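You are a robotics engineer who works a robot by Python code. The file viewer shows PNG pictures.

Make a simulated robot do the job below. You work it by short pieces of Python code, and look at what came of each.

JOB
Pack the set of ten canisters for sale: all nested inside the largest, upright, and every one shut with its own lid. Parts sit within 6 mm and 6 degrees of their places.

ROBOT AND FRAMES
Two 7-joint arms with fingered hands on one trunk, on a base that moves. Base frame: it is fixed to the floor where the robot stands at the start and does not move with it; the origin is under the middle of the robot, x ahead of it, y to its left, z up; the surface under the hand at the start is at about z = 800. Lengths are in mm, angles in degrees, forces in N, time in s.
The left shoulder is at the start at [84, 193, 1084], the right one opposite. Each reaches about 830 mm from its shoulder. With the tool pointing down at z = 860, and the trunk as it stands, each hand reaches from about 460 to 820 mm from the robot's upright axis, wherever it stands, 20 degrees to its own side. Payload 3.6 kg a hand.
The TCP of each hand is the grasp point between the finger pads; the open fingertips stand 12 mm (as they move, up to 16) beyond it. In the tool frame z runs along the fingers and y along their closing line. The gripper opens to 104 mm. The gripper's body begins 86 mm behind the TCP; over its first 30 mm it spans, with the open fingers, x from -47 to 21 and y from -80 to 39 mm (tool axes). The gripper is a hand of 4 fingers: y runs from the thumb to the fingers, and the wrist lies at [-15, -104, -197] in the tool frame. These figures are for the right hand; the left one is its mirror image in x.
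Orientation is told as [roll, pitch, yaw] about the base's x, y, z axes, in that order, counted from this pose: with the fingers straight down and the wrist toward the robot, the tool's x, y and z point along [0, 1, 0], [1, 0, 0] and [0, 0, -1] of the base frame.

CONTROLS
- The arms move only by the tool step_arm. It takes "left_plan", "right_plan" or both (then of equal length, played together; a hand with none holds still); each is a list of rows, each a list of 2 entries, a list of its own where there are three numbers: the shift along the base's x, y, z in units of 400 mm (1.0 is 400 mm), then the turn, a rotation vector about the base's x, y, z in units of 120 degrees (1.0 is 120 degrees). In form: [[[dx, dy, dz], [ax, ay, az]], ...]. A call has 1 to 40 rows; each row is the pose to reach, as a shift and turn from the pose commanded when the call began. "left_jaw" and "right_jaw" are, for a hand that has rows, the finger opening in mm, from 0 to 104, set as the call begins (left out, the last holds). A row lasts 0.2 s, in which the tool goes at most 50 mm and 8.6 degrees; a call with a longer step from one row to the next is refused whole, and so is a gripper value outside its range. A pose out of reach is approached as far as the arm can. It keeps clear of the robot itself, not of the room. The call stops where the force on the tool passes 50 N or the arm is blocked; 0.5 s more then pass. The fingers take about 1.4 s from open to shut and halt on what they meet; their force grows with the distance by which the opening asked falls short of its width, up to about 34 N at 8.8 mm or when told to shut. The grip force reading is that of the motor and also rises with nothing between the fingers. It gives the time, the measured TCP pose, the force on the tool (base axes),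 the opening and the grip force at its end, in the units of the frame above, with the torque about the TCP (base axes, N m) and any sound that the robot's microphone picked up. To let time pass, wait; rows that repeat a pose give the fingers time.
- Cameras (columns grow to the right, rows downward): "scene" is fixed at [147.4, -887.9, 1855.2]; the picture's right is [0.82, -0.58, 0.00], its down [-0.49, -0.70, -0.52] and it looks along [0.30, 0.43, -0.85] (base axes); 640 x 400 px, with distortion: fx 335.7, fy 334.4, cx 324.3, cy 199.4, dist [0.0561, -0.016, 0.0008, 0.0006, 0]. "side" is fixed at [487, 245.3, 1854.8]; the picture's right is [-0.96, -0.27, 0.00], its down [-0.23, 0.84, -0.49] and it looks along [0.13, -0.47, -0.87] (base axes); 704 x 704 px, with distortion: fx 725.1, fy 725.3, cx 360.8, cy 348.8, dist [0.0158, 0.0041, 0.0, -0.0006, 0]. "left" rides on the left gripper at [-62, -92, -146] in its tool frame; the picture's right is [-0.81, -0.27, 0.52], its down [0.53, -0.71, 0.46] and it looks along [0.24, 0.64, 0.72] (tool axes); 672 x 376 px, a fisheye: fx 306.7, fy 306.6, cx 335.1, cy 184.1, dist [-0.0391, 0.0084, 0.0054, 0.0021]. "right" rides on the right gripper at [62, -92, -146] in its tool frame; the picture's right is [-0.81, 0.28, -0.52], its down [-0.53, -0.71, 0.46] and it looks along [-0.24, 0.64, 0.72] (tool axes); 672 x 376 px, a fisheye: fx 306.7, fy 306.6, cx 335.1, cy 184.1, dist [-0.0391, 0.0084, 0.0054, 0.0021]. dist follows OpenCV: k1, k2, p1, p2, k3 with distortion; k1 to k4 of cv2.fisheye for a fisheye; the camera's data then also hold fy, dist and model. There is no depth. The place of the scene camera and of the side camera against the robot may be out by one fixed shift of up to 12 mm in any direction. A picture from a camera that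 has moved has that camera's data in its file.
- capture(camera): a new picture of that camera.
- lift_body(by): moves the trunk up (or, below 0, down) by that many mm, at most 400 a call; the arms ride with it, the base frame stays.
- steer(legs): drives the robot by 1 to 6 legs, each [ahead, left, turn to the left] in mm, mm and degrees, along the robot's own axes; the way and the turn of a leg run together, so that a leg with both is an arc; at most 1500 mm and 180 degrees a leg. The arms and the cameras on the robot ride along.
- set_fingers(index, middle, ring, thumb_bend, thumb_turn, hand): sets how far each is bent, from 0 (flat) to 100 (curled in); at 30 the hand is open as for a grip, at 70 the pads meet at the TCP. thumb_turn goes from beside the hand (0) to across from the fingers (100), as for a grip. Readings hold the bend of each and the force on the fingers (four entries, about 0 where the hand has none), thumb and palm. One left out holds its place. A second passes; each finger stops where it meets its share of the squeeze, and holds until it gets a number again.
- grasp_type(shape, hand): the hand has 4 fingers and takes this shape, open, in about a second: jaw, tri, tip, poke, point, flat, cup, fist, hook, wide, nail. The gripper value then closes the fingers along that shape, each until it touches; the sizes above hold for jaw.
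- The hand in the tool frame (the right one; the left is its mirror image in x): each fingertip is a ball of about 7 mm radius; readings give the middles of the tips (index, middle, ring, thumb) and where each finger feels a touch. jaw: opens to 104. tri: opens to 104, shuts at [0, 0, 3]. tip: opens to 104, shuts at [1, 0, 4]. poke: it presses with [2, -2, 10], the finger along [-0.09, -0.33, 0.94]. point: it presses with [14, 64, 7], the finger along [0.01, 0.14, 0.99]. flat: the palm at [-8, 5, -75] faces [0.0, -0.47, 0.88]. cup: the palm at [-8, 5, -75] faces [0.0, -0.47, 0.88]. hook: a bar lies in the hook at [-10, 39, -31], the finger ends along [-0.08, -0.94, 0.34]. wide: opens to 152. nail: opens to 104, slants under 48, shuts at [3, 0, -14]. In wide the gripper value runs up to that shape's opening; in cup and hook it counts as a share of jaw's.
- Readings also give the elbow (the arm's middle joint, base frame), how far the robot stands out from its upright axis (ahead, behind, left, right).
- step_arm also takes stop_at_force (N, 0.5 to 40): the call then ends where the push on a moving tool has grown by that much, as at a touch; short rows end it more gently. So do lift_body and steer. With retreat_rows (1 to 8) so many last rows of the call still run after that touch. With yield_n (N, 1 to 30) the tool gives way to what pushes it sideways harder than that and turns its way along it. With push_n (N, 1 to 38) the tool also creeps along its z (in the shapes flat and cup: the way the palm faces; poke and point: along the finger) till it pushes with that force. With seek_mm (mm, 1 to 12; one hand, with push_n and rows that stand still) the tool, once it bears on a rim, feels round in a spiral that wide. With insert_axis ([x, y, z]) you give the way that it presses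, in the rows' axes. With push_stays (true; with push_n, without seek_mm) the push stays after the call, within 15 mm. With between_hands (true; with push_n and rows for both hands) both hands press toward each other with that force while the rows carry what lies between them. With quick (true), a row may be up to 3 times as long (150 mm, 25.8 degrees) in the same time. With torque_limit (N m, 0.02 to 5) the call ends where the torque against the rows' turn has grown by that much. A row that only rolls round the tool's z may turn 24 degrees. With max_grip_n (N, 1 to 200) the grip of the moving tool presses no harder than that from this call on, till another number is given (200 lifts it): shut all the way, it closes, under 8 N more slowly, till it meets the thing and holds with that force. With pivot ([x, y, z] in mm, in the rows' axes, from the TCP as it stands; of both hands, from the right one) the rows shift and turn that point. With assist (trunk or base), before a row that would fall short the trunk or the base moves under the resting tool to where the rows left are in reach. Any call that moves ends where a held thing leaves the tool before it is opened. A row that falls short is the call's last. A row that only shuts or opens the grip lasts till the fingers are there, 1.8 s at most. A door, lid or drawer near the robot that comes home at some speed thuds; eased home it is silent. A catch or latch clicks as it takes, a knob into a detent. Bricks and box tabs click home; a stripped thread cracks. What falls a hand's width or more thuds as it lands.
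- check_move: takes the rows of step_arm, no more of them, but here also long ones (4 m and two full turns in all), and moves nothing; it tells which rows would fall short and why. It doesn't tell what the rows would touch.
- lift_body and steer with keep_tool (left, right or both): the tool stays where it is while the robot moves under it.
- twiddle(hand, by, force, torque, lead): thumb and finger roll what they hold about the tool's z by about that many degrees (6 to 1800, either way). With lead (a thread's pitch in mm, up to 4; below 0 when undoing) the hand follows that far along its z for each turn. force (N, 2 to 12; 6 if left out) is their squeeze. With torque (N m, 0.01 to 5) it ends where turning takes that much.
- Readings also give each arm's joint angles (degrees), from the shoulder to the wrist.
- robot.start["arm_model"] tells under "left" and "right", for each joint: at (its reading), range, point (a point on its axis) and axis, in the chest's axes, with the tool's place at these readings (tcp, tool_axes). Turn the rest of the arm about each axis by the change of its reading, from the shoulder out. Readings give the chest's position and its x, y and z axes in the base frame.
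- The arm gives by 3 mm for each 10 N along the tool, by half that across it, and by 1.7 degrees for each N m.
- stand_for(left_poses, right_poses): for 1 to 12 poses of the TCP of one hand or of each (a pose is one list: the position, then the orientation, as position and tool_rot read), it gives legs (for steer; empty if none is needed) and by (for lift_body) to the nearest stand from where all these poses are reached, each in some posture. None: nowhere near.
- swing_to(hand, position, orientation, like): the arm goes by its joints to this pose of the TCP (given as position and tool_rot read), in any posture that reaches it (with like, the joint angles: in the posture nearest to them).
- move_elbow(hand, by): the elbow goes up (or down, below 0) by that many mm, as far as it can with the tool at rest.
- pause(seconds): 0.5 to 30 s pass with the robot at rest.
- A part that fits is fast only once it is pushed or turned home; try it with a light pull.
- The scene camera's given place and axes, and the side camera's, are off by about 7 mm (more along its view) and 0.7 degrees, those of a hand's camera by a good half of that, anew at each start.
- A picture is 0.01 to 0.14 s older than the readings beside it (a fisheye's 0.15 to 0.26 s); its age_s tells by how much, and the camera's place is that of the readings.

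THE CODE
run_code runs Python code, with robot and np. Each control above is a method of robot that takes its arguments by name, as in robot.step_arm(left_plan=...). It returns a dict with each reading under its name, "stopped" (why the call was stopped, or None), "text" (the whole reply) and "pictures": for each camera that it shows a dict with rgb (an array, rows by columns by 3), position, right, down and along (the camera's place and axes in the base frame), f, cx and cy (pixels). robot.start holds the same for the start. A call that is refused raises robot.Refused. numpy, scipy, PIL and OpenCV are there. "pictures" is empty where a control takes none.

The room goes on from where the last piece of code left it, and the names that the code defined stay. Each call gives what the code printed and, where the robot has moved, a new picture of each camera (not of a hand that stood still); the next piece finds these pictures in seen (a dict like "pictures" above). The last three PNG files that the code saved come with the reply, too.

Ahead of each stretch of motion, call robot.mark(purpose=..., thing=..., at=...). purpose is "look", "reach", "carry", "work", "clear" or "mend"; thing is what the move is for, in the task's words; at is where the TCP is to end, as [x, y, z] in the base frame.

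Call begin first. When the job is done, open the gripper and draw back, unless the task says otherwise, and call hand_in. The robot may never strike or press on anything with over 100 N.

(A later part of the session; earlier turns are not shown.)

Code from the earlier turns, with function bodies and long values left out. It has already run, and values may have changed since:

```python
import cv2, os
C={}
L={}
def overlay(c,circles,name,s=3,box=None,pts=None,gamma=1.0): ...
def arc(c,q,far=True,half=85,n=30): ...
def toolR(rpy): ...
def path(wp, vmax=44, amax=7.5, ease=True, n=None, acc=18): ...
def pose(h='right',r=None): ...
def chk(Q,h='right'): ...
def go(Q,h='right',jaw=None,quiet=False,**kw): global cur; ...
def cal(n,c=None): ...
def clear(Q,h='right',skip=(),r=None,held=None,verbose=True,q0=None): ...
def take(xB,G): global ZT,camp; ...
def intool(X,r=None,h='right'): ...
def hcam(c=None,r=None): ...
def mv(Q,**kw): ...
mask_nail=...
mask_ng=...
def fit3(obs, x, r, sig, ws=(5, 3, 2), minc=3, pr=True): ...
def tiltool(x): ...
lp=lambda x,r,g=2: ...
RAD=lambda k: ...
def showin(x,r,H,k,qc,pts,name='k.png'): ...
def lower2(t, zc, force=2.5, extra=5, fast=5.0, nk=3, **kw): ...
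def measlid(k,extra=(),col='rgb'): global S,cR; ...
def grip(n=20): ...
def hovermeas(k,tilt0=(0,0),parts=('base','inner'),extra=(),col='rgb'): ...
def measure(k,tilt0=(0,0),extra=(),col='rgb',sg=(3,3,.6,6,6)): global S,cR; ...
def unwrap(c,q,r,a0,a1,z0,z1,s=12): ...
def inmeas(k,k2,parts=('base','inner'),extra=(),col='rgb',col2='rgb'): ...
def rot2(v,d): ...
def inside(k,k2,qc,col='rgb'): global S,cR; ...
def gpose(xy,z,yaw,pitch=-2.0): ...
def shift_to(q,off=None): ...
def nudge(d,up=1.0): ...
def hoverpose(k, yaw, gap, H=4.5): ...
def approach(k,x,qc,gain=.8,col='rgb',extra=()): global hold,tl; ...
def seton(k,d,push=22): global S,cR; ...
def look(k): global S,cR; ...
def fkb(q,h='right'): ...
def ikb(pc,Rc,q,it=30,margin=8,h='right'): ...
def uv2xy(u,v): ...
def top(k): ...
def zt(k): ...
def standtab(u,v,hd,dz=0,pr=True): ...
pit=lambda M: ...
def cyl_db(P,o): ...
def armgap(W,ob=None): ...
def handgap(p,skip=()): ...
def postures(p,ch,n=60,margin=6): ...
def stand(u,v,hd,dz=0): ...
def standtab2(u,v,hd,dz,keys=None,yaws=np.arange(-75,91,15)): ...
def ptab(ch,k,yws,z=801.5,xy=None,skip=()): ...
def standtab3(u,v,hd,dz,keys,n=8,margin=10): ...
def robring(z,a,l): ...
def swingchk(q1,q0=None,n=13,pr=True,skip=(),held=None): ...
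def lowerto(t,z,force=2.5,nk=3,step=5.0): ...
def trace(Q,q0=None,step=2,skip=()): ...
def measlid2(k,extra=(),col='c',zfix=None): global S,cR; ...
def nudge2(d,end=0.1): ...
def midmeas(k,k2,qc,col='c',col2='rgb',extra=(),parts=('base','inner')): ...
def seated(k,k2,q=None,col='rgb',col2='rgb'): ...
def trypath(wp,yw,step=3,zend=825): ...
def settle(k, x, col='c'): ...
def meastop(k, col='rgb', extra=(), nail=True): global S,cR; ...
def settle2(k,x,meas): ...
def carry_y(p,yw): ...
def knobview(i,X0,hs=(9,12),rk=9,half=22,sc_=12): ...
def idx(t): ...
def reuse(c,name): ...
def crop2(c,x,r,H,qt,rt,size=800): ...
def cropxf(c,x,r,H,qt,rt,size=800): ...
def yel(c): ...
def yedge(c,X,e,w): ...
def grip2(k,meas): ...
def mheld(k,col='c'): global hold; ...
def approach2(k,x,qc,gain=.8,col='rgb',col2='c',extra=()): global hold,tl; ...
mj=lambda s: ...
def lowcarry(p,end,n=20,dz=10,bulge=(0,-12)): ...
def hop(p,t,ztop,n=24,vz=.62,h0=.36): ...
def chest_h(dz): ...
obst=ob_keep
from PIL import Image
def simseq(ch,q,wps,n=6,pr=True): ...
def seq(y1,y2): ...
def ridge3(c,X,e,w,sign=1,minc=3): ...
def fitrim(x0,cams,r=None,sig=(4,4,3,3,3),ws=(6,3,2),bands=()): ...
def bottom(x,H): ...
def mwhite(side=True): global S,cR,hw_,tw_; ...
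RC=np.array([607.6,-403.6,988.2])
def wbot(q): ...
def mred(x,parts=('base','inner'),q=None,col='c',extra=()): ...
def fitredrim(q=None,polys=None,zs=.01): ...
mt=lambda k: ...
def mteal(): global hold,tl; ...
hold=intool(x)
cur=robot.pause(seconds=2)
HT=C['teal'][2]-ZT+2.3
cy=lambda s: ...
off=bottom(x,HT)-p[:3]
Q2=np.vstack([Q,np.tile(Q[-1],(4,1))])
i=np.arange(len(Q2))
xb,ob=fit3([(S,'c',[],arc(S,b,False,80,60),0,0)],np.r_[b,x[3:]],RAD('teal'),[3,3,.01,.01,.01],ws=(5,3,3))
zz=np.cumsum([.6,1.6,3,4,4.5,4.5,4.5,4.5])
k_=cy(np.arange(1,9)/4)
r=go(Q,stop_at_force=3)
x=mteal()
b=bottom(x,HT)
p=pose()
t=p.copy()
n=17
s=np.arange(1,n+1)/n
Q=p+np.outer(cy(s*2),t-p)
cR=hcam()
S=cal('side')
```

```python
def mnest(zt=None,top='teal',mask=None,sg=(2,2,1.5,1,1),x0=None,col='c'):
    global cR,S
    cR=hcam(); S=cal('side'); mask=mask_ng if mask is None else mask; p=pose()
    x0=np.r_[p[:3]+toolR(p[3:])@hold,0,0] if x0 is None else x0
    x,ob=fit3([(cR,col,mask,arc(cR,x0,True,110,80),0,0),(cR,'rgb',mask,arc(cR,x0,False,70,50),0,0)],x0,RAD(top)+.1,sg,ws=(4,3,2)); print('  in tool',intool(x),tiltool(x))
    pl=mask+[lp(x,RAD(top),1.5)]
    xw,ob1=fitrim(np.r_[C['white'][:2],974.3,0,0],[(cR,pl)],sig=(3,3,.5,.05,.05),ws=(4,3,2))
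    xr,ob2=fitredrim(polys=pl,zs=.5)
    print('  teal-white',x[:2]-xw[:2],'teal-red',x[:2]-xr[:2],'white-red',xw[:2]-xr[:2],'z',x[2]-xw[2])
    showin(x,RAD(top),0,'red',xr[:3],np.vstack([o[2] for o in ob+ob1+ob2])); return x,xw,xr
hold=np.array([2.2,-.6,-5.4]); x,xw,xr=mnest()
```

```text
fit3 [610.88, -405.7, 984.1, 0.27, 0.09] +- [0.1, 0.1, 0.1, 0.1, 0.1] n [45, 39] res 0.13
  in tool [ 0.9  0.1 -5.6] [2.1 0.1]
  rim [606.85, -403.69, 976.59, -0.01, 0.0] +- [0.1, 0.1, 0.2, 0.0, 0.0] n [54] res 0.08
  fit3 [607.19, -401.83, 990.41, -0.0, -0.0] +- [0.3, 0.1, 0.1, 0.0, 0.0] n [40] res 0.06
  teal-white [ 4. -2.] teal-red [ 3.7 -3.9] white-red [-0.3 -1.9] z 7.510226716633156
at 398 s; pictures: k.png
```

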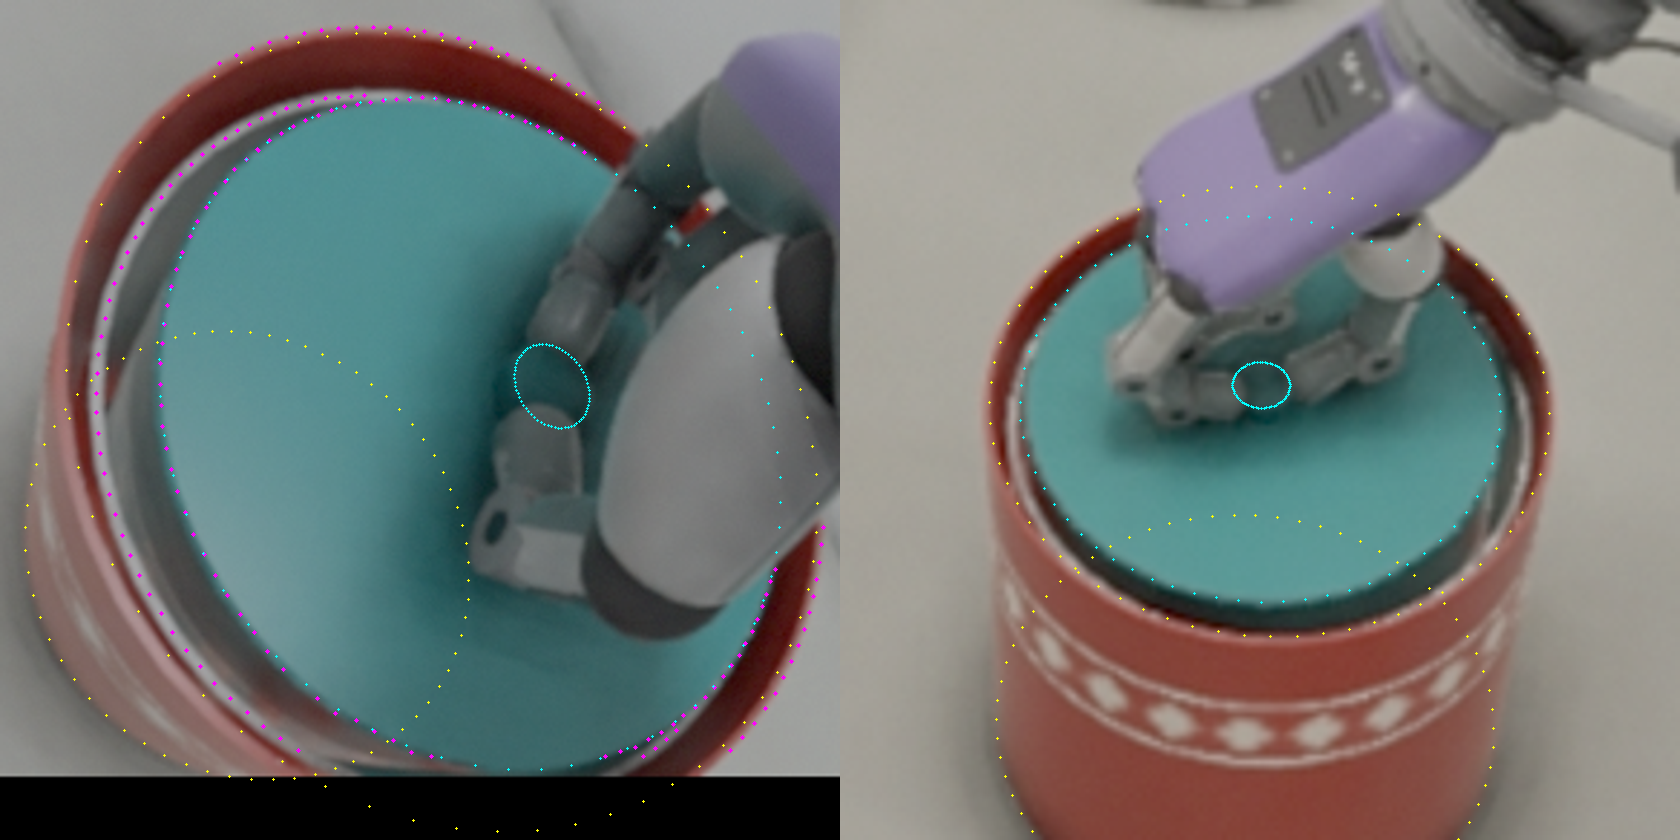

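```python
p=pose(); t=p+[-4.3,2.9,-14.5,0,0,0]; s=cy(np.arange(1,7)/6.5); s/=s[-1]; Q=p+np.outer(s,t-p)
go(np.vstack([Q,Q[-1:]]))
hold=intool(x,None)*0+np.array([1.2,0,-5.5]); x,xw,xr=mnest()
```

```text
t 399.2 stop None | pos [607.8, -402.5, 959.9] rot [0.2, -2.2, 30.1] F [-0.1, 0.0, -10.4] T [0.0, -0.03, 0.03] w 9.3 g 34.0
   tips [[2.9, 13.2, -13.1], [-8.9, -2.1, -57.6], [-25.4, -3.9, -65.7], [1.7, -14.8, -14.5]] ff [29.4, 0.0, 0.0, 0.0, 29.3, 0.1] bend [73.0, 100.0, 100.0, 50.0, 100.0]
   q [124.4, 54.5, -120.6, 127.2, 43.6, -48.5, 70.5] elbow [439.4, -731.4, 1260.1] base [132.6, -330.6, 7.0] chest [169.5, -327.9, 1237.8]
   >> right_touch: [[1.8, 8.6, -9.7], -, -, [1.9, -10.5, -12.3]]
  fit3 [605.98, -401.21, 964.89, -0.49, -1.42] +- [0.1, 0.1, 0.1, 0.2, 0.2] n [45, 28] res 0.22
  in tool [ 2.  -0.7 -5. ] [ 1.2 -1.3]
  rim [607.3, -403.79, 974.46, 0.01, 0.23] +- [0.1, 0.1, 0.1, 0.0, 0.1] n [80] res 0.09
  fit3 [607.67, -402.04, 988.5, -0.0, -0.0] +- [0.3, 0.1, 0.1, 0.0, 0.0] n [37] res 0.07
  teal-white [-1.3  2.6] teal-red [-1.7  0.8] white-red [-0.4 -1.7] z -9.571157994276177
at 400 s; pictures: scene, right, side, k.png
```

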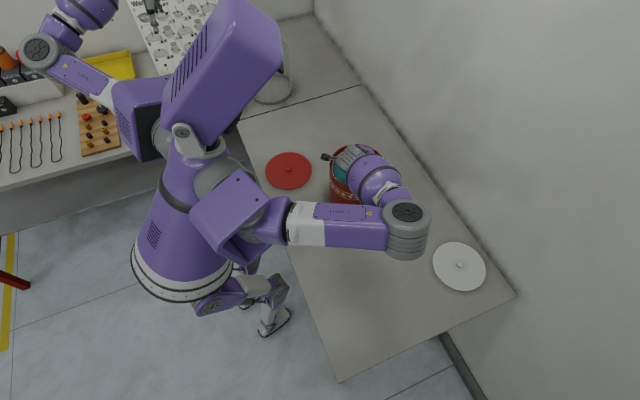

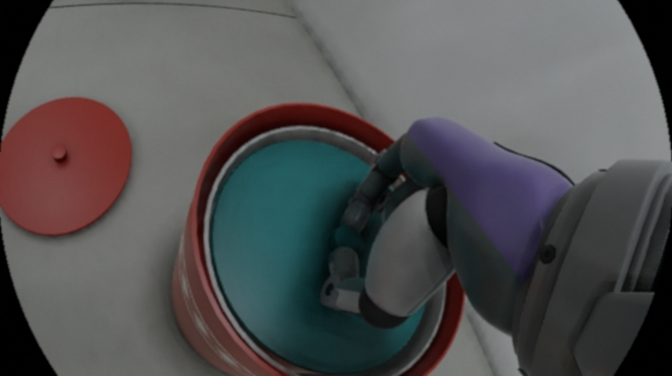

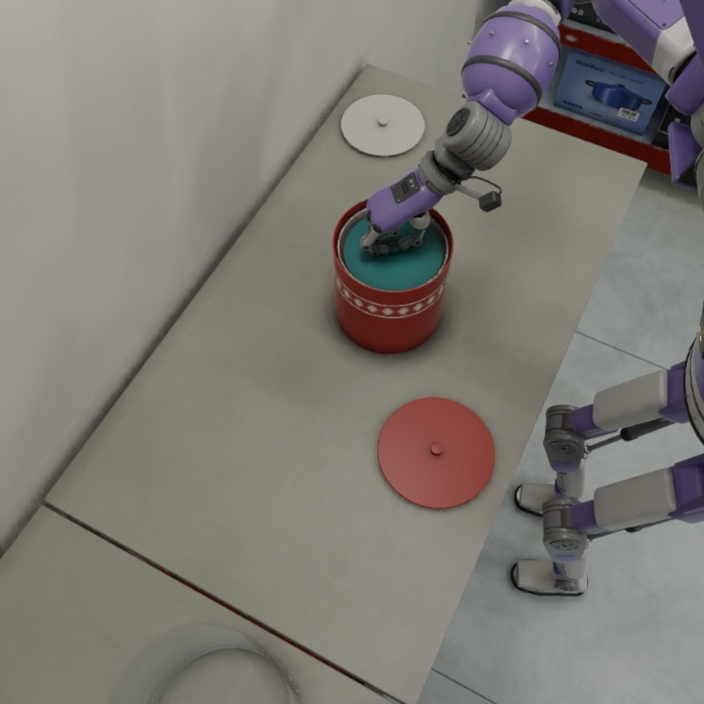

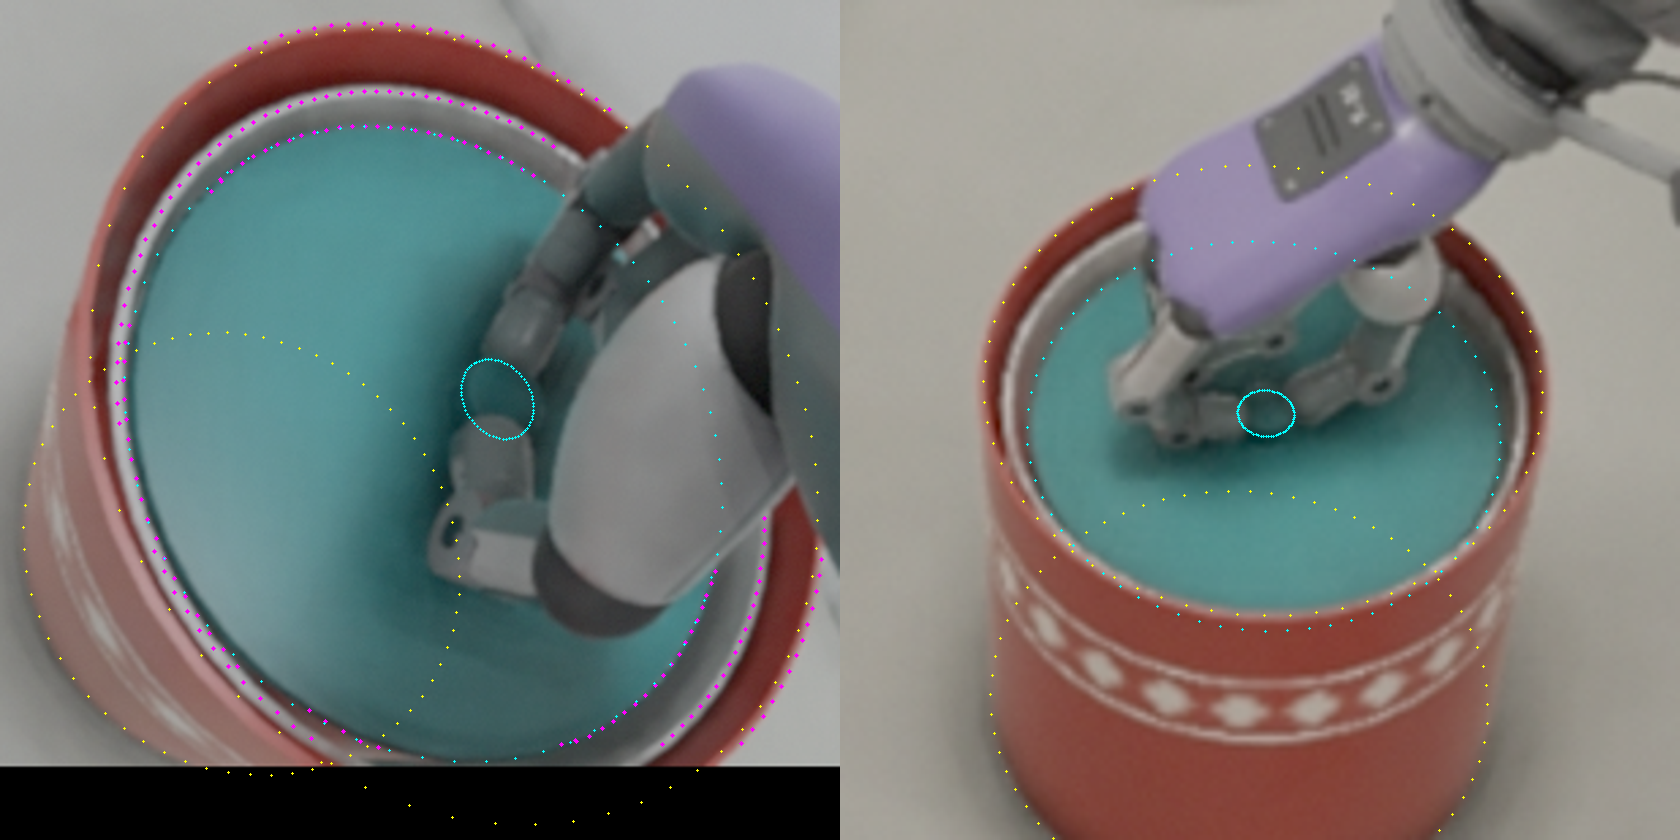

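```python
p=pose(); zz=np.arange(1,12)*1.1; Q=np.tile(p,(11,1)); Q[:,2]-=zz; Q[:,1]-=.9*np.clip(np.arange(1,12)/2,0,1)
r=go(Q,stop_at_force=8.5)
def mnest(top='teal',mask=None,sg=(2,2,1,.05,.05),x0=None,col='c'):
    global cR,S
    cR=hcam(); S=cal('side'); mask=mask_ng if mask is None else mask; p=pose()
    x0=np.r_[p[:3]+toolR(p[3:])@hold,0,0] if x0 is None else x0
    x,ob=fit3([(cR,col,mask,arc(cR,x0,True,125,90),0,0)],x0,RAD(top)+.1,sg,ws=(4,3,2)); print('  in tool',intool(x),tiltool(x))
    pl=mask+[lp(x,RAD(top),1.5)]
    xw,ob1=fitrim(np.r_[C['white'][:2],974.3,0,0],[(cR,pl)],sig=(3,3,.5,.05,.05),ws=(4,3,2))
    xr,ob2=fitredrim(polys=pl,zs=.5)
    print('  teal-white',x[:2]-xw[:2],'teal-red',x[:2]-xr[:2],'white-red',xw[:2]-xr[:2],'z',x[2]-xw[2])
    showin(x,RAD(top),0,'red',xr[:3],np.vstack([o[2] for o in ob+ob1+ob2])); return x,xw,xr
hold=np.array([1,0,-6.5]); x,xw,xr=mnest()
```

```text
t 402.1 stop stopped in row 10 (right hand): the force on the tool changed by as much as was asked; the commanded pose now lies on the row's line, as far along as the tool got | pos [607.0, -404.3, 957.9] rot [0.2, -2.1, 30.0] F [1.3, -1.0, -6.9] T [-0.02, 0.0, 0.0] w 9.6 g 34.0
   tips [[2.9, 13.2, -13.1], [-8.9, -2.1, -57.6], [-25.4, -3.9, -65.7], [2.3, -14.9, -13.5]] ff [30.5, 0.1, 0.0, 0.0, 30.3, 0.1] bend [73.0, 100.0, 100.0, 50.0, 100.0]
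   q [123.7, 54.7, -120.5, 127.3, 43.0, -48.6, 70.6] elbow [440.1, -733.2, 1257.0] base [132.6, -330.6, 7.0] chest [169.4, -328.0, 1237.7]
   >> right_touch: [[2.1, 7.4, -8.5], -, -, [2.3, -9.8, -11.5]]
  fit3 [606.11, -403.15, 963.29, -0.01, 0.0] +- [0.2, 0.1, 0.1, 0.0, 0.0] n [52] res 0.08
  in tool [ 1.5  0.  -5.4] [ 2.1 -0.2]
  rim [607.73, -404.3, 975.62, -0.02, 0.04] +- [0.1, 0.1, 0.1, 0.0, 0.1] n [77] res 0.08
  fit3 [608.03, -402.55, 989.7, -0.0, 0.0] +- [0.3, 0.1, 0.1, 0.0, 0.0] n [37] res 0.06
  teal-white [-1.6  1.2] teal-red [-1.9 -0.6] white-red [-0.3 -1.8] z -12.328359529909221
at 402 s; pictures: scene, right, side, k.png
```

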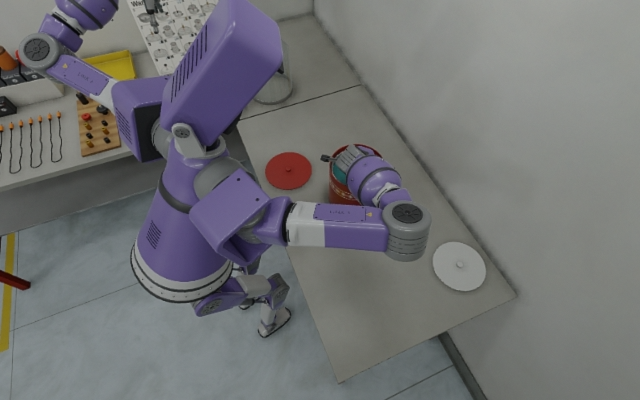

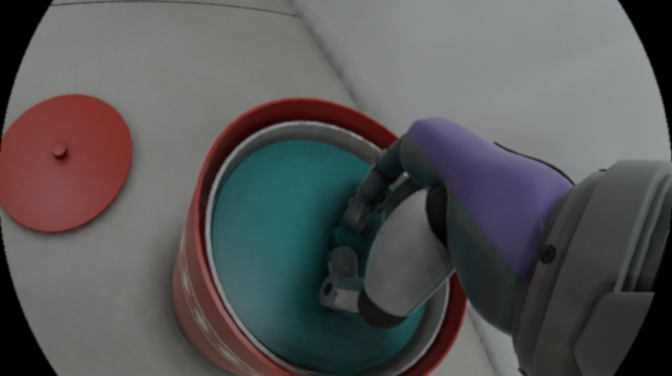

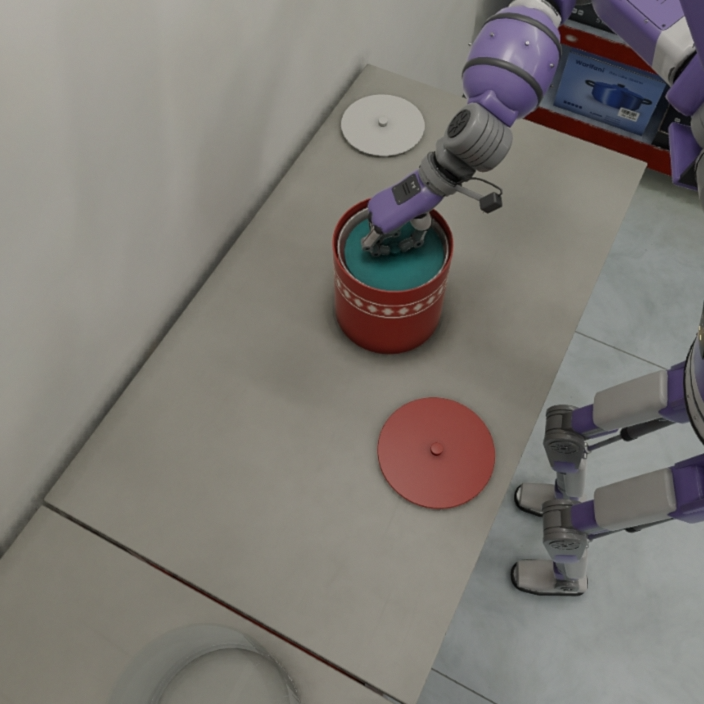

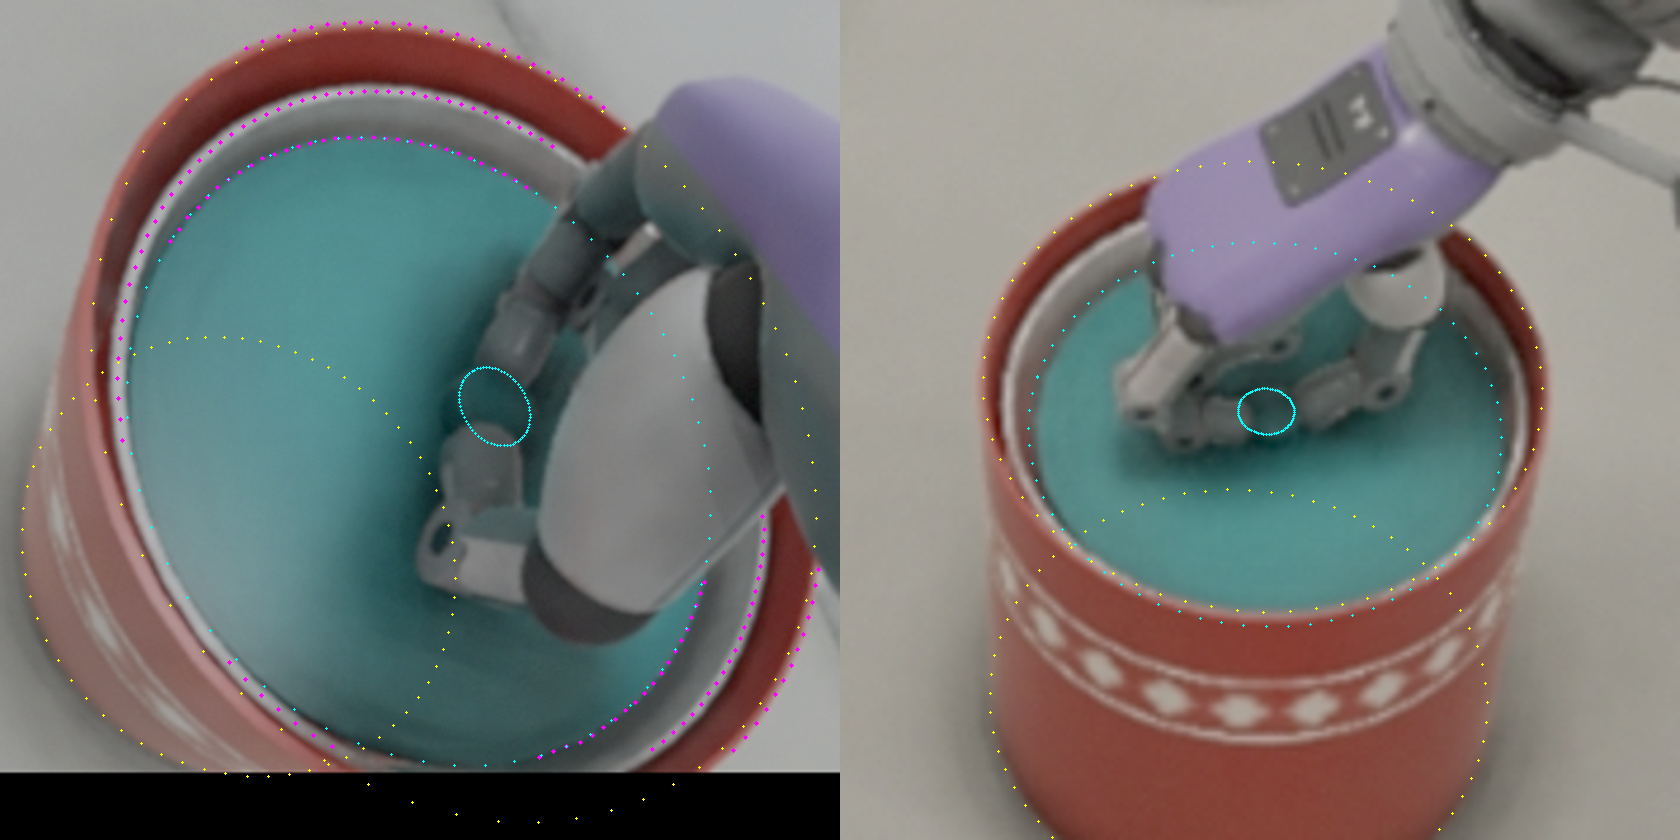

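```python
obst.pop('teal'); C['teal']=[606.2,-403.8,C['teal'][2]+4.6,C['teal'][3]]
p=pose()
for yl in (0,-15):
    tg=gpose(L['white'][:2],826,yl)
    Q=path([p,p+[0,0,30,0,0,0],[625,-470,1028,0,-2,24],[675,-660,985,0,-2,(yl*2+24)/3],np.r_[tg[:2]+[-4,14],868,tg[3:]],tg])
    print(yl); clear(Q[3:]); trace(Q,step=3); chk(Q)
```

```text
0
rows 12 ikerr 0.2 {'hand': (45, 'red', 0), 'fore': (191, 'red', 0), 'upper': (327, 'red', 11)} q [  99.   68. -118.   59.  124.  -15.  -20.] elbow [ 380. -777. 1184.]
0 [ 607 -404  975    0   -2   30] q [ 127   55 -120  128   47  -49   69] elb [ 435 -733 1266] e 0.0 arm 130 hand (-7, 'red')
3 [ 631 -492 1027    0   -2   22] q [ 138   69 -122  126   62  -51   53] elb [ 373 -782 1275] e 0.0 arm 191 hand (45, 'red')
6 [ 662 -612 1002    0   -2   12] q [ 138   81 -125  115   65  -47   40] elb [ 321 -810 1247] e 0.0 arm 211 hand (115, 'red')
9 [ 694 -723  951    0   -2    4] q [ 133   82 -129   96   73  -35   28] elb [ 318 -811 1237] e 0.0 arm 246 hand (188, 'red')
12 [ 720 -804  863    0   -2    0] q [ 113   71 -129   68  108  -16   -3] elb [ 368 -788 1214] e 0.0 arm 282 hand (231, 'red')
14 [ 724 -816  826    0   -2    0] q [  98   68 -117   59  124  -15  -20] elb [ 380 -777 1183] e 0.0 arm 274 hand (242, 'red')
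check: every row is in reach
-15
rows 12 ikerr 0.1 {'hand': (45, 'red', 0), 'fore': (191, 'red', 0), 'upper': (328, 'red', 11)} q [ 111.   65. -136.   66.   69.  -13.   54.] elbow [ 392. -772. 1206.]
0 [ 607 -404  975    0   -2   30] q [ 127   55 -120  128   47  -49   69] elb [ 435 -733 1266] e 0.0 arm 130 hand (-7, 'red')
3 [ 631 -492 1027    0   -2   21] q [ 138   69 -122  127   62  -51   54] elb [ 373 -782 1275] e 0.0 arm 191 hand (45, 'red')
6 [ 662 -612 1002    0   -2    4] q [ 138   80 -125  117   59  -51   53] elb [ 326 -808 1249] e 0.0 arm 203 hand (115, 'red')
9 [ 694 -723  951    0   -2   -9] q [ 132   81 -128  100   58  -42   52] elb [ 323 -810 1238] e 0.0 arm 225 hand (170, 'red')
12 [ 720 -805  863    0   -2  -15] q [ 118   71 -134   75   65  -21   54] elb [ 371 -787 1222] e 0.1 arm 253 hand (209, 'red')
14 [ 723 -816  826    0   -2  -15] q [ 110   66 -135   66   69  -13   54] elb [ 391 -772 1205] e 0.0 arm 257 hand (219, 'red')
check: every row is in reach
at 402 s; pictures: scene, side
```

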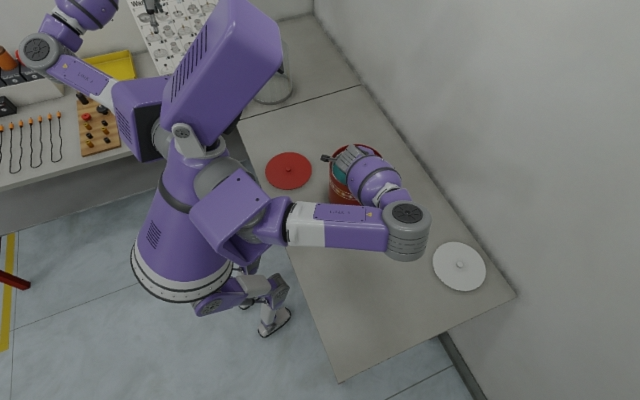

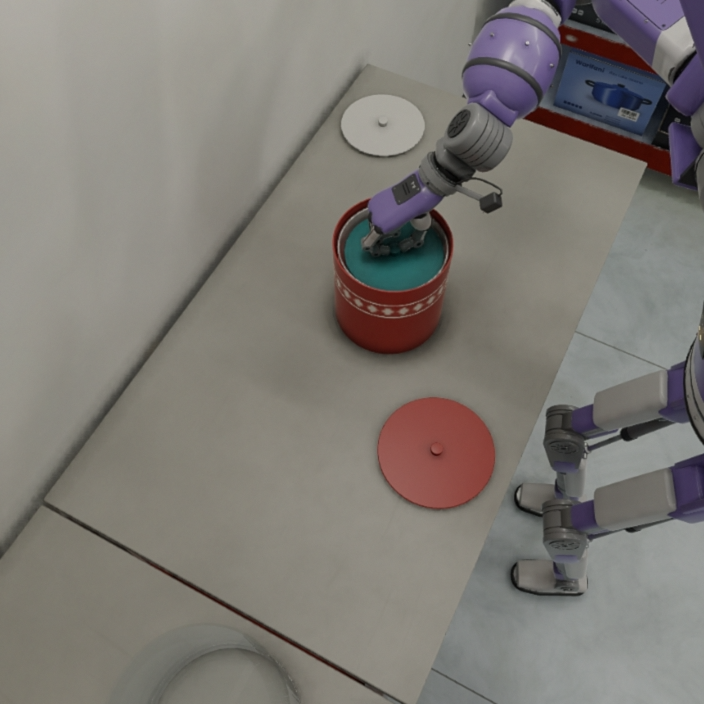

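```python
robot.mark(purpose='clear',thing='teal canister',at=[608.,-406.,1010.])
p=pose(); go([p-[0,0,1.2,0,0,0]]*2,jaw=26,max_grip_n=20)
x,xw,xr=mnest(mask=mask_nail,x0=np.r_[x[:3],0,0]); os.replace('k.png','a.png')
if max(cur['right_finger forces'])>3: raise RuntimeError('still touching')
tg=gpose(L['white'][:2],826,4); p=pose()
robot.mark(purpose='reach',thing='white lid',at=[float(tg[0]),float(tg[1]),802.])
Q=path([p,p+[0,-2,42,0,0,0],[625,-470,1030,0,-2,25],[675,-660,985,0,-2,11],np.r_[tg[:2]+[-4,14],868,tg[3:]],tg],acc=14)
clear(Q[2:]); print(np.round(Q[:4]))
mv(np.vstack([Q,Q[-1:]]))
x=measlid2('white',col='white')
```

```text
t 403.2 stop None | pos [606.7, -404.7, 954.9] rot [0.2, -2.1, 30.1] F [0.0, 0.2, 0.2] T [0.0, -0.01, 0.02] w 28.4 g 0.0
   tips [[2.1, 20.1, -13.6], [-9.0, -3.0, -54.2], [-25.1, -4.8, -62.5], [1.5, -22.9, -14.3]] ff [0.0, 0.1, 0.1, 0.1, 0.0, 0.0] bend [71.0, 97.0, 99.0, 50.0, 100.0]
   q [123.4, 54.7, -120.4, 127.1, 42.8, -48.4, 70.5] elbow [438.9, -730.9, 1255.5] base [132.7, -330.5, 7.0] chest [170.0, -327.9, 1237.3]
  fit3 [605.43, -403.96, 960.72, -0.02, 0.0] +- [0.2, 0.1, 0.1, 0.1, 0.0] n [50] res 0.12
  in tool [ 1.3 -0.5 -5.8] [ 2.1 -0.2]
  rim [607.21, -405.19, 973.15, -0.02, 0.24] +- [0.1, 0.1, 0.1, 0.1, 0.1] n [74] res 0.08
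  fit3 [607.25, -403.47, 987.23, -0.0, 0.0] +- [0.3, 0.1, 0.1, 0.0, 0.0] n [37] res 0.08
  teal-white [-1.8  1.2] teal-red [-1.8 -0.5] white-red [-0.  -1.7] z -12.430974297862235
rows 14 ikerr 0.2 {'hand': (39, 'red', 0), 'fore': (177, 'red', 0), 'upper': (325, 'red', 13)} q [  96.   68. -114.   57.  134.  -18.  -34.] elbow [ 380. -776. 1178.]
[[ 607. -405.  968.    0.   -2.   30.]
 [ 607. -406.  995.    0.   -2.   30.]
 [ 614. -434. 1021.    0.   -2.   28.]
 [ 626. -473. 1030.    0.   -2.   25.]]
t 406.8 stop None | pos [722.3, -812.8, 827.1] rot [-0.2, -2.0, 4.0] F [0.3, 0.6, -0.6] T [0.02, 0.01, -0.01] w 26.5 g 0.1
   tips [[2.5, 19.6, -13.8], [-8.5, -4.3, -47.1], [-25.2, -6.6, -56.4], [2.6, -20.0, -15.1]] ff [0.0, 0.1, 0.1, 0.0, 0.0, 0.1] bend [71.0, 93.0, 95.0, 50.0, 100.0]
   q [91.2, 68.1, -106.2, 57.3, 125.1, -19.1, -28.8] elbow [373.6, -778.7, 1177.5] base [132.6, -330.6, 7.0] chest [168.1, -329.3, 1239.4]
  fit3 [723.61, -811.52, 805.81, 0.06, 0.02] +- [0.1, 0.1, 0.1, 0.2, 0.1] n [72] res 0.11
  in tool [ 1.3  0.7 21.3] shift [ 2.3 -0.5]
at 407 s; pictures: scene, right, side, a.png, k.png
```

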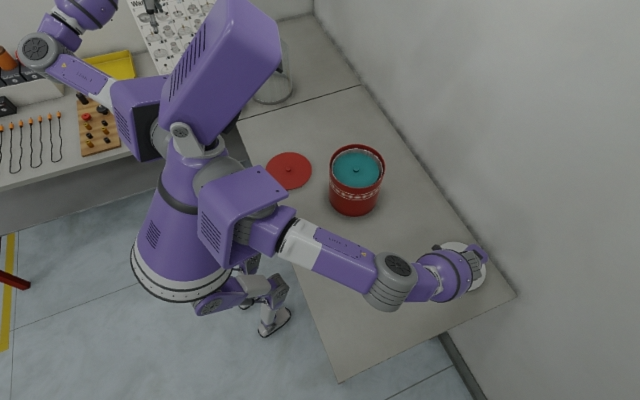

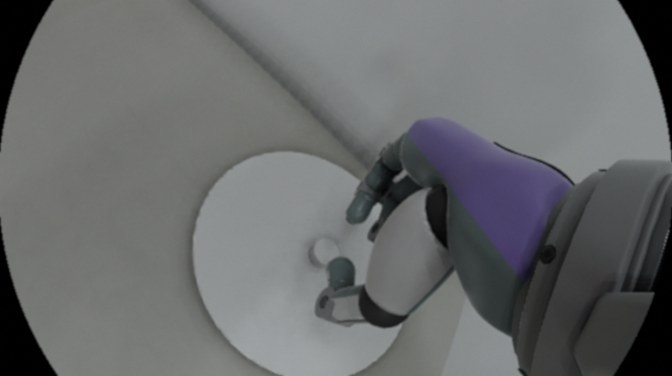

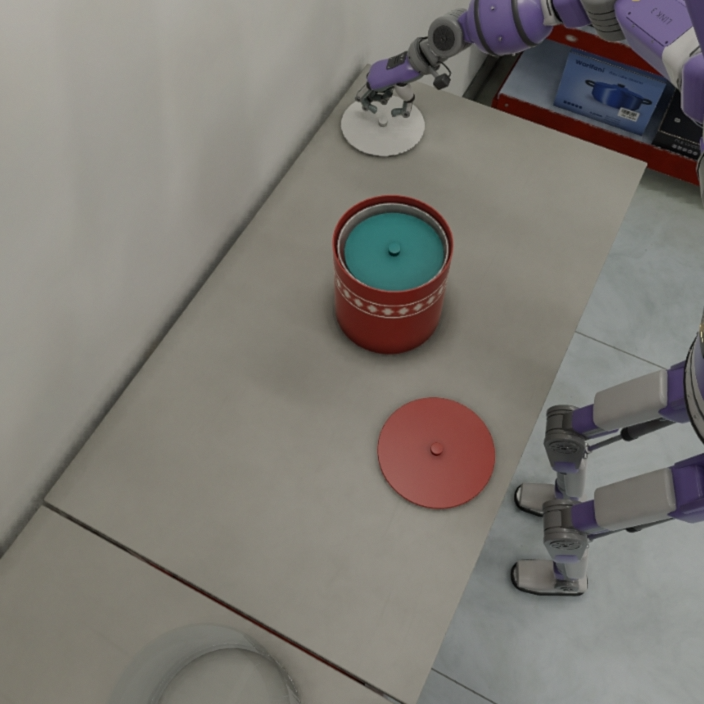

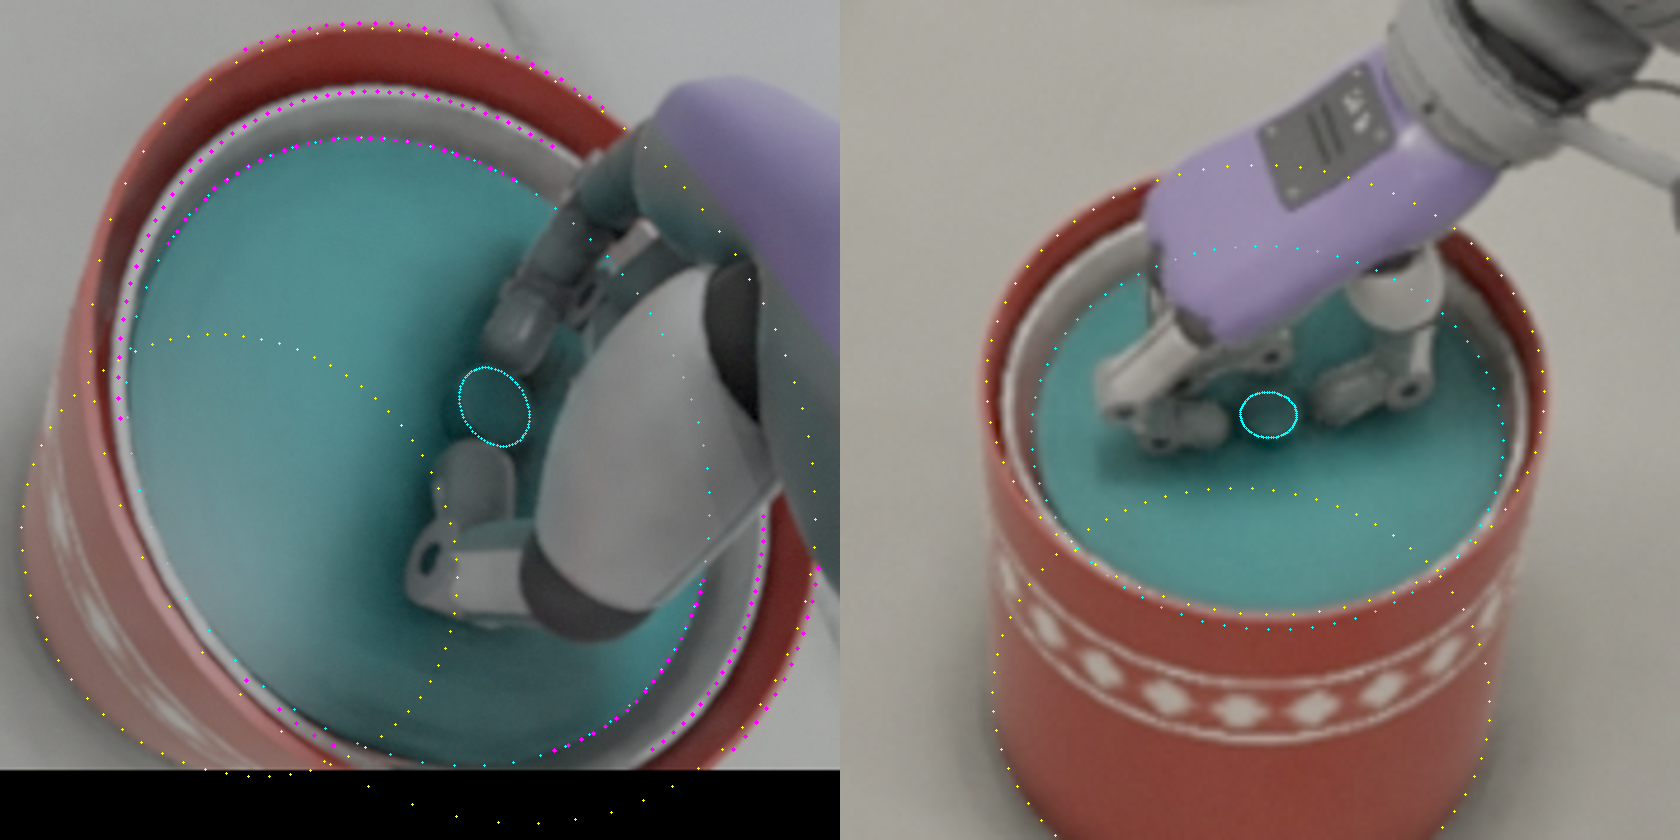

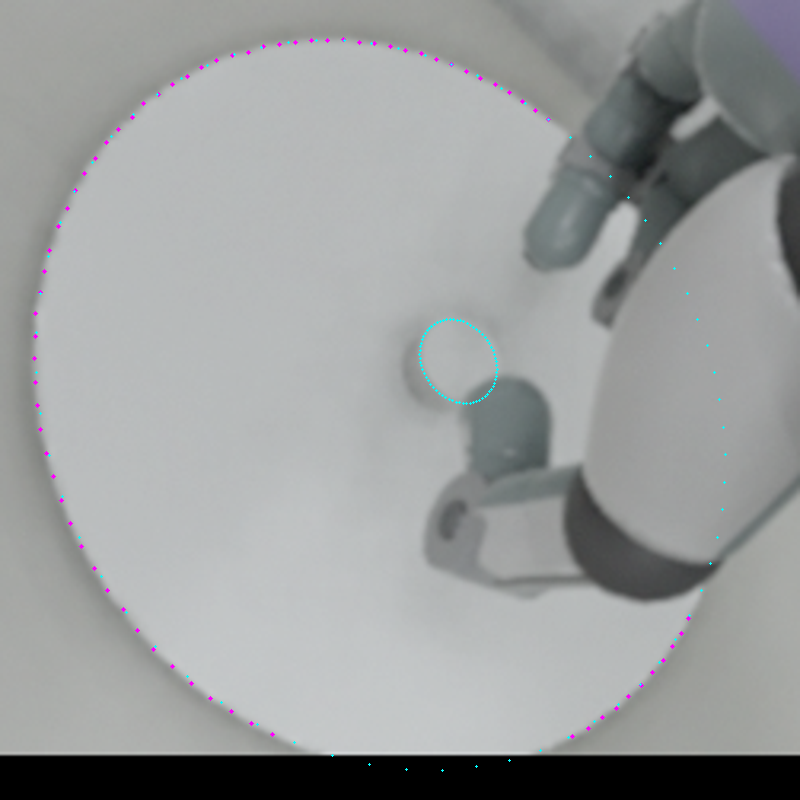

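```python
mw=lambda k:measlid2(k,col='white')
x=settle2('white',x,mw)
```

```text
None [ 726.2 -815.   801.7   -0.3   -2.     4. ] [0.1, -0.1, 0.5] [0.0, 0.0, 0.0, 0.0, 0.3, 0.0]
  fit3 [724.0, -812.68, 808.53, -0.13, -0.07] +- [0.1, 0.1, 0.1, 0.1, 0.1] n [72] res 0.12
  in tool [ 2.4 -1.8 -6.9] shift [-1.2  0.5]
t 409.8 stop stopped in row 3 (right hand): the force on the tool changed by as much as was asked; the commanded pose now lies on the row's line, as far along as the tool got | pos [726.1, -815.0, 801.6] rot [-0.3, -2.0, 4.0] F [-0.3, -0.9, 0.3] T [-0.01, -0.01, 0.01] w 26.4 g 0.0
   tips [[2.5, 19.6, -13.8], [-8.5, -4.3, -47.1], [-25.2, -6.6, -56.4], [2.6, -20.0, -15.1]] ff [0.0, 0.0, 0.0, 0.1, 0.3, 0.0] bend [71.0, 93.0, 95.0, 50.0, 100.0]
   q [83.2, 63.8, -98.5, 49.5, 131.4, -20.0, -37.7] elbow [386.8, -765.9, 1150.6] base [132.6, -330.6, 7.0] chest [168.0, -329.2, 1239.4]
   >> right_touch: [-, -, -, [2.7, -20.7, -7.5]]
  fit3 [723.21, -812.07, 808.69, -0.15, -0.01] +- [0.1, 0.1, 0.1, 0.1, 0.1] n [72] res 0.12
  in tool [ 3.1 -2.4 -7.2] shift [-1.9  1.1]
at 410 s; pictures: scene, right, side, k.png
```

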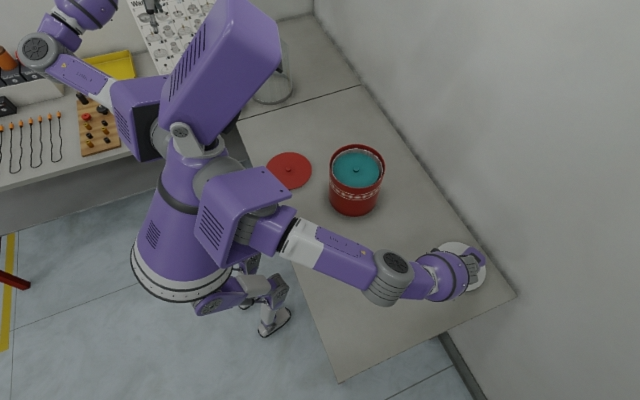

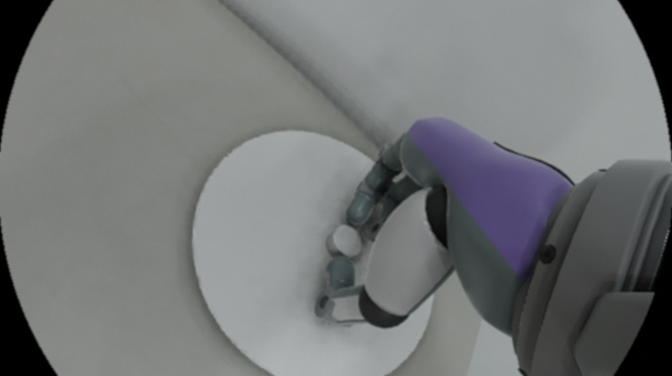

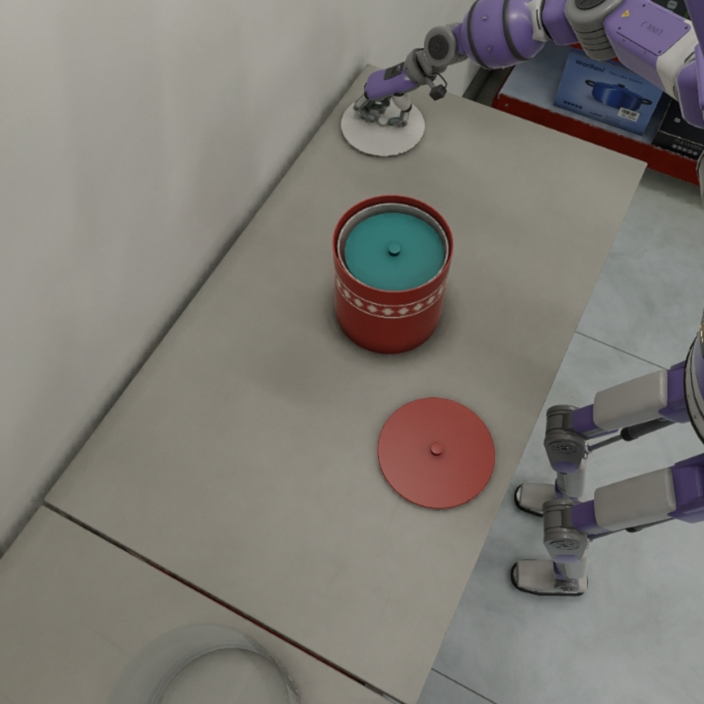

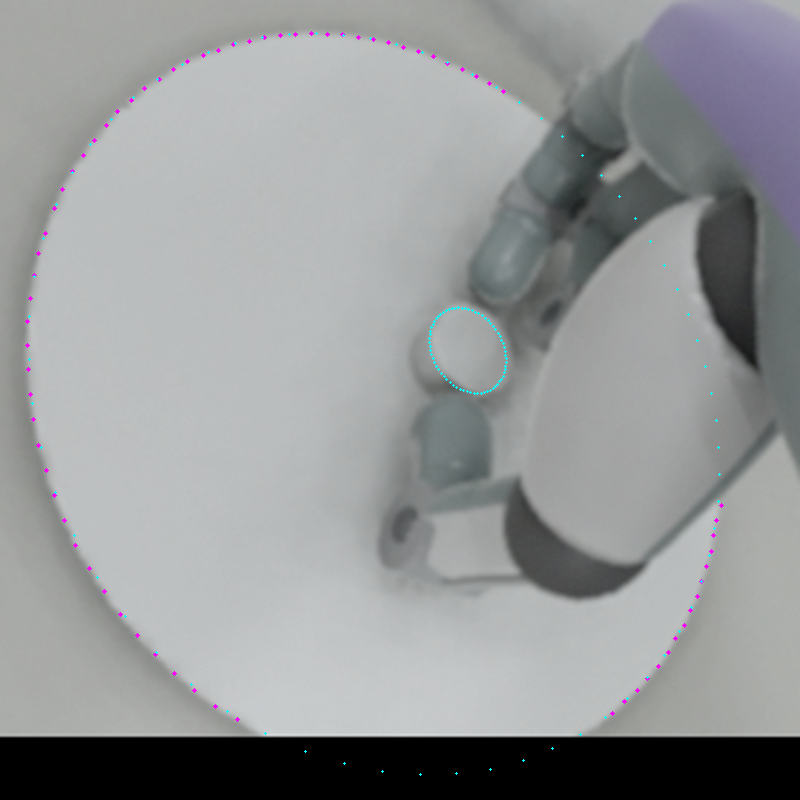

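```python
nudge2(shift_to(x)*.85); x=mw('white')
if abs(intool(x)[0]-2)>1.3 or abs(intool(x)[1]+.5)>2: raise RuntimeError('off')
grip(13); x=mheld('white',col='white')
```

```text
t 410.9 stop None | pos [725.0, -814.6, 801.5] rot [-0.1, -2.0, 4.1] F [-1.1, 0.4, 2.1] T [-0.01, 0.0, -0.03] w 25.3 g 0.1
   tips [[2.5, 19.6, -13.8], [-8.5, -4.3, -47.1], [-25.2, -6.6, -56.4], [2.6, -20.0, -15.1]] ff [0.6, 0.1, 0.1, 0.0, 1.2, 0.1] bend [71.0, 93.0, 95.0, 50.0, 100.0]
   q [83.2, 64.4, -98.9, 50.6, 130.9, -19.3, -36.9] elbow [384.6, -765.2, 1154.7] base [132.6, -330.6, 7.0] chest [167.8, -329.1, 1239.4]
   >> right_touch: [[6.0, 15.2, -5.7], -, -, [0.2, -21.6, -7.2]]
  fit3 [724.83, -812.05, 808.68, 0.14, 0.02] +- [0.1, 0.1, 0.1, 0.1, 0.1] n [73] res 0.11
  in tool [ 2.5  0.3 -7.2] shift [0.8 0.8]
t 413.0 stop None | pos [724.8, -814.6, 801.0] rot [-0.1, -2.0, 4.0] F [-1.5, -0.9, 3.8] T [0.0, 0.0, 0.0] w 13.0 g 12.5
   tips [[4.6, 13.0, -14.6], [-8.1, -3.4, -57.0], [-24.4, -5.8, -64.9], [3.4, -15.0, -14.6]] ff [12.2, 0.0, 0.1, 0.1, 14.3, 0.0] bend [74.0, 100.0, 100.0, 50.0, 100.0]
   q [83.0, 64.3, -98.7, 50.5, 131.0, -19.3, -37.1] elbow [382.3, -766.4, 1151.1] base [132.6, -330.6, 7.0] chest [167.6, -329.0, 1239.4]
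   >> left_mean force: [-0.05, 0.01, -0.12]
   >> right_mean force: [-1.33, -0.63, 3.76]
   >> right_touch: [[4.2, 9.3, -13.3], -, -, [2.0, -10.1, -13.1]]
  fit3 [724.05, -812.06, 808.79, 0.14, 0.08] +- [0.1, 0.1, 0.1, 0.2, 0.1] n [72] res 0.10
  in tool [ 2.6 -0.3 -7.8] tilt [2.1 0.2]
at 413 s; pictures: scene, right, side, k.png
```

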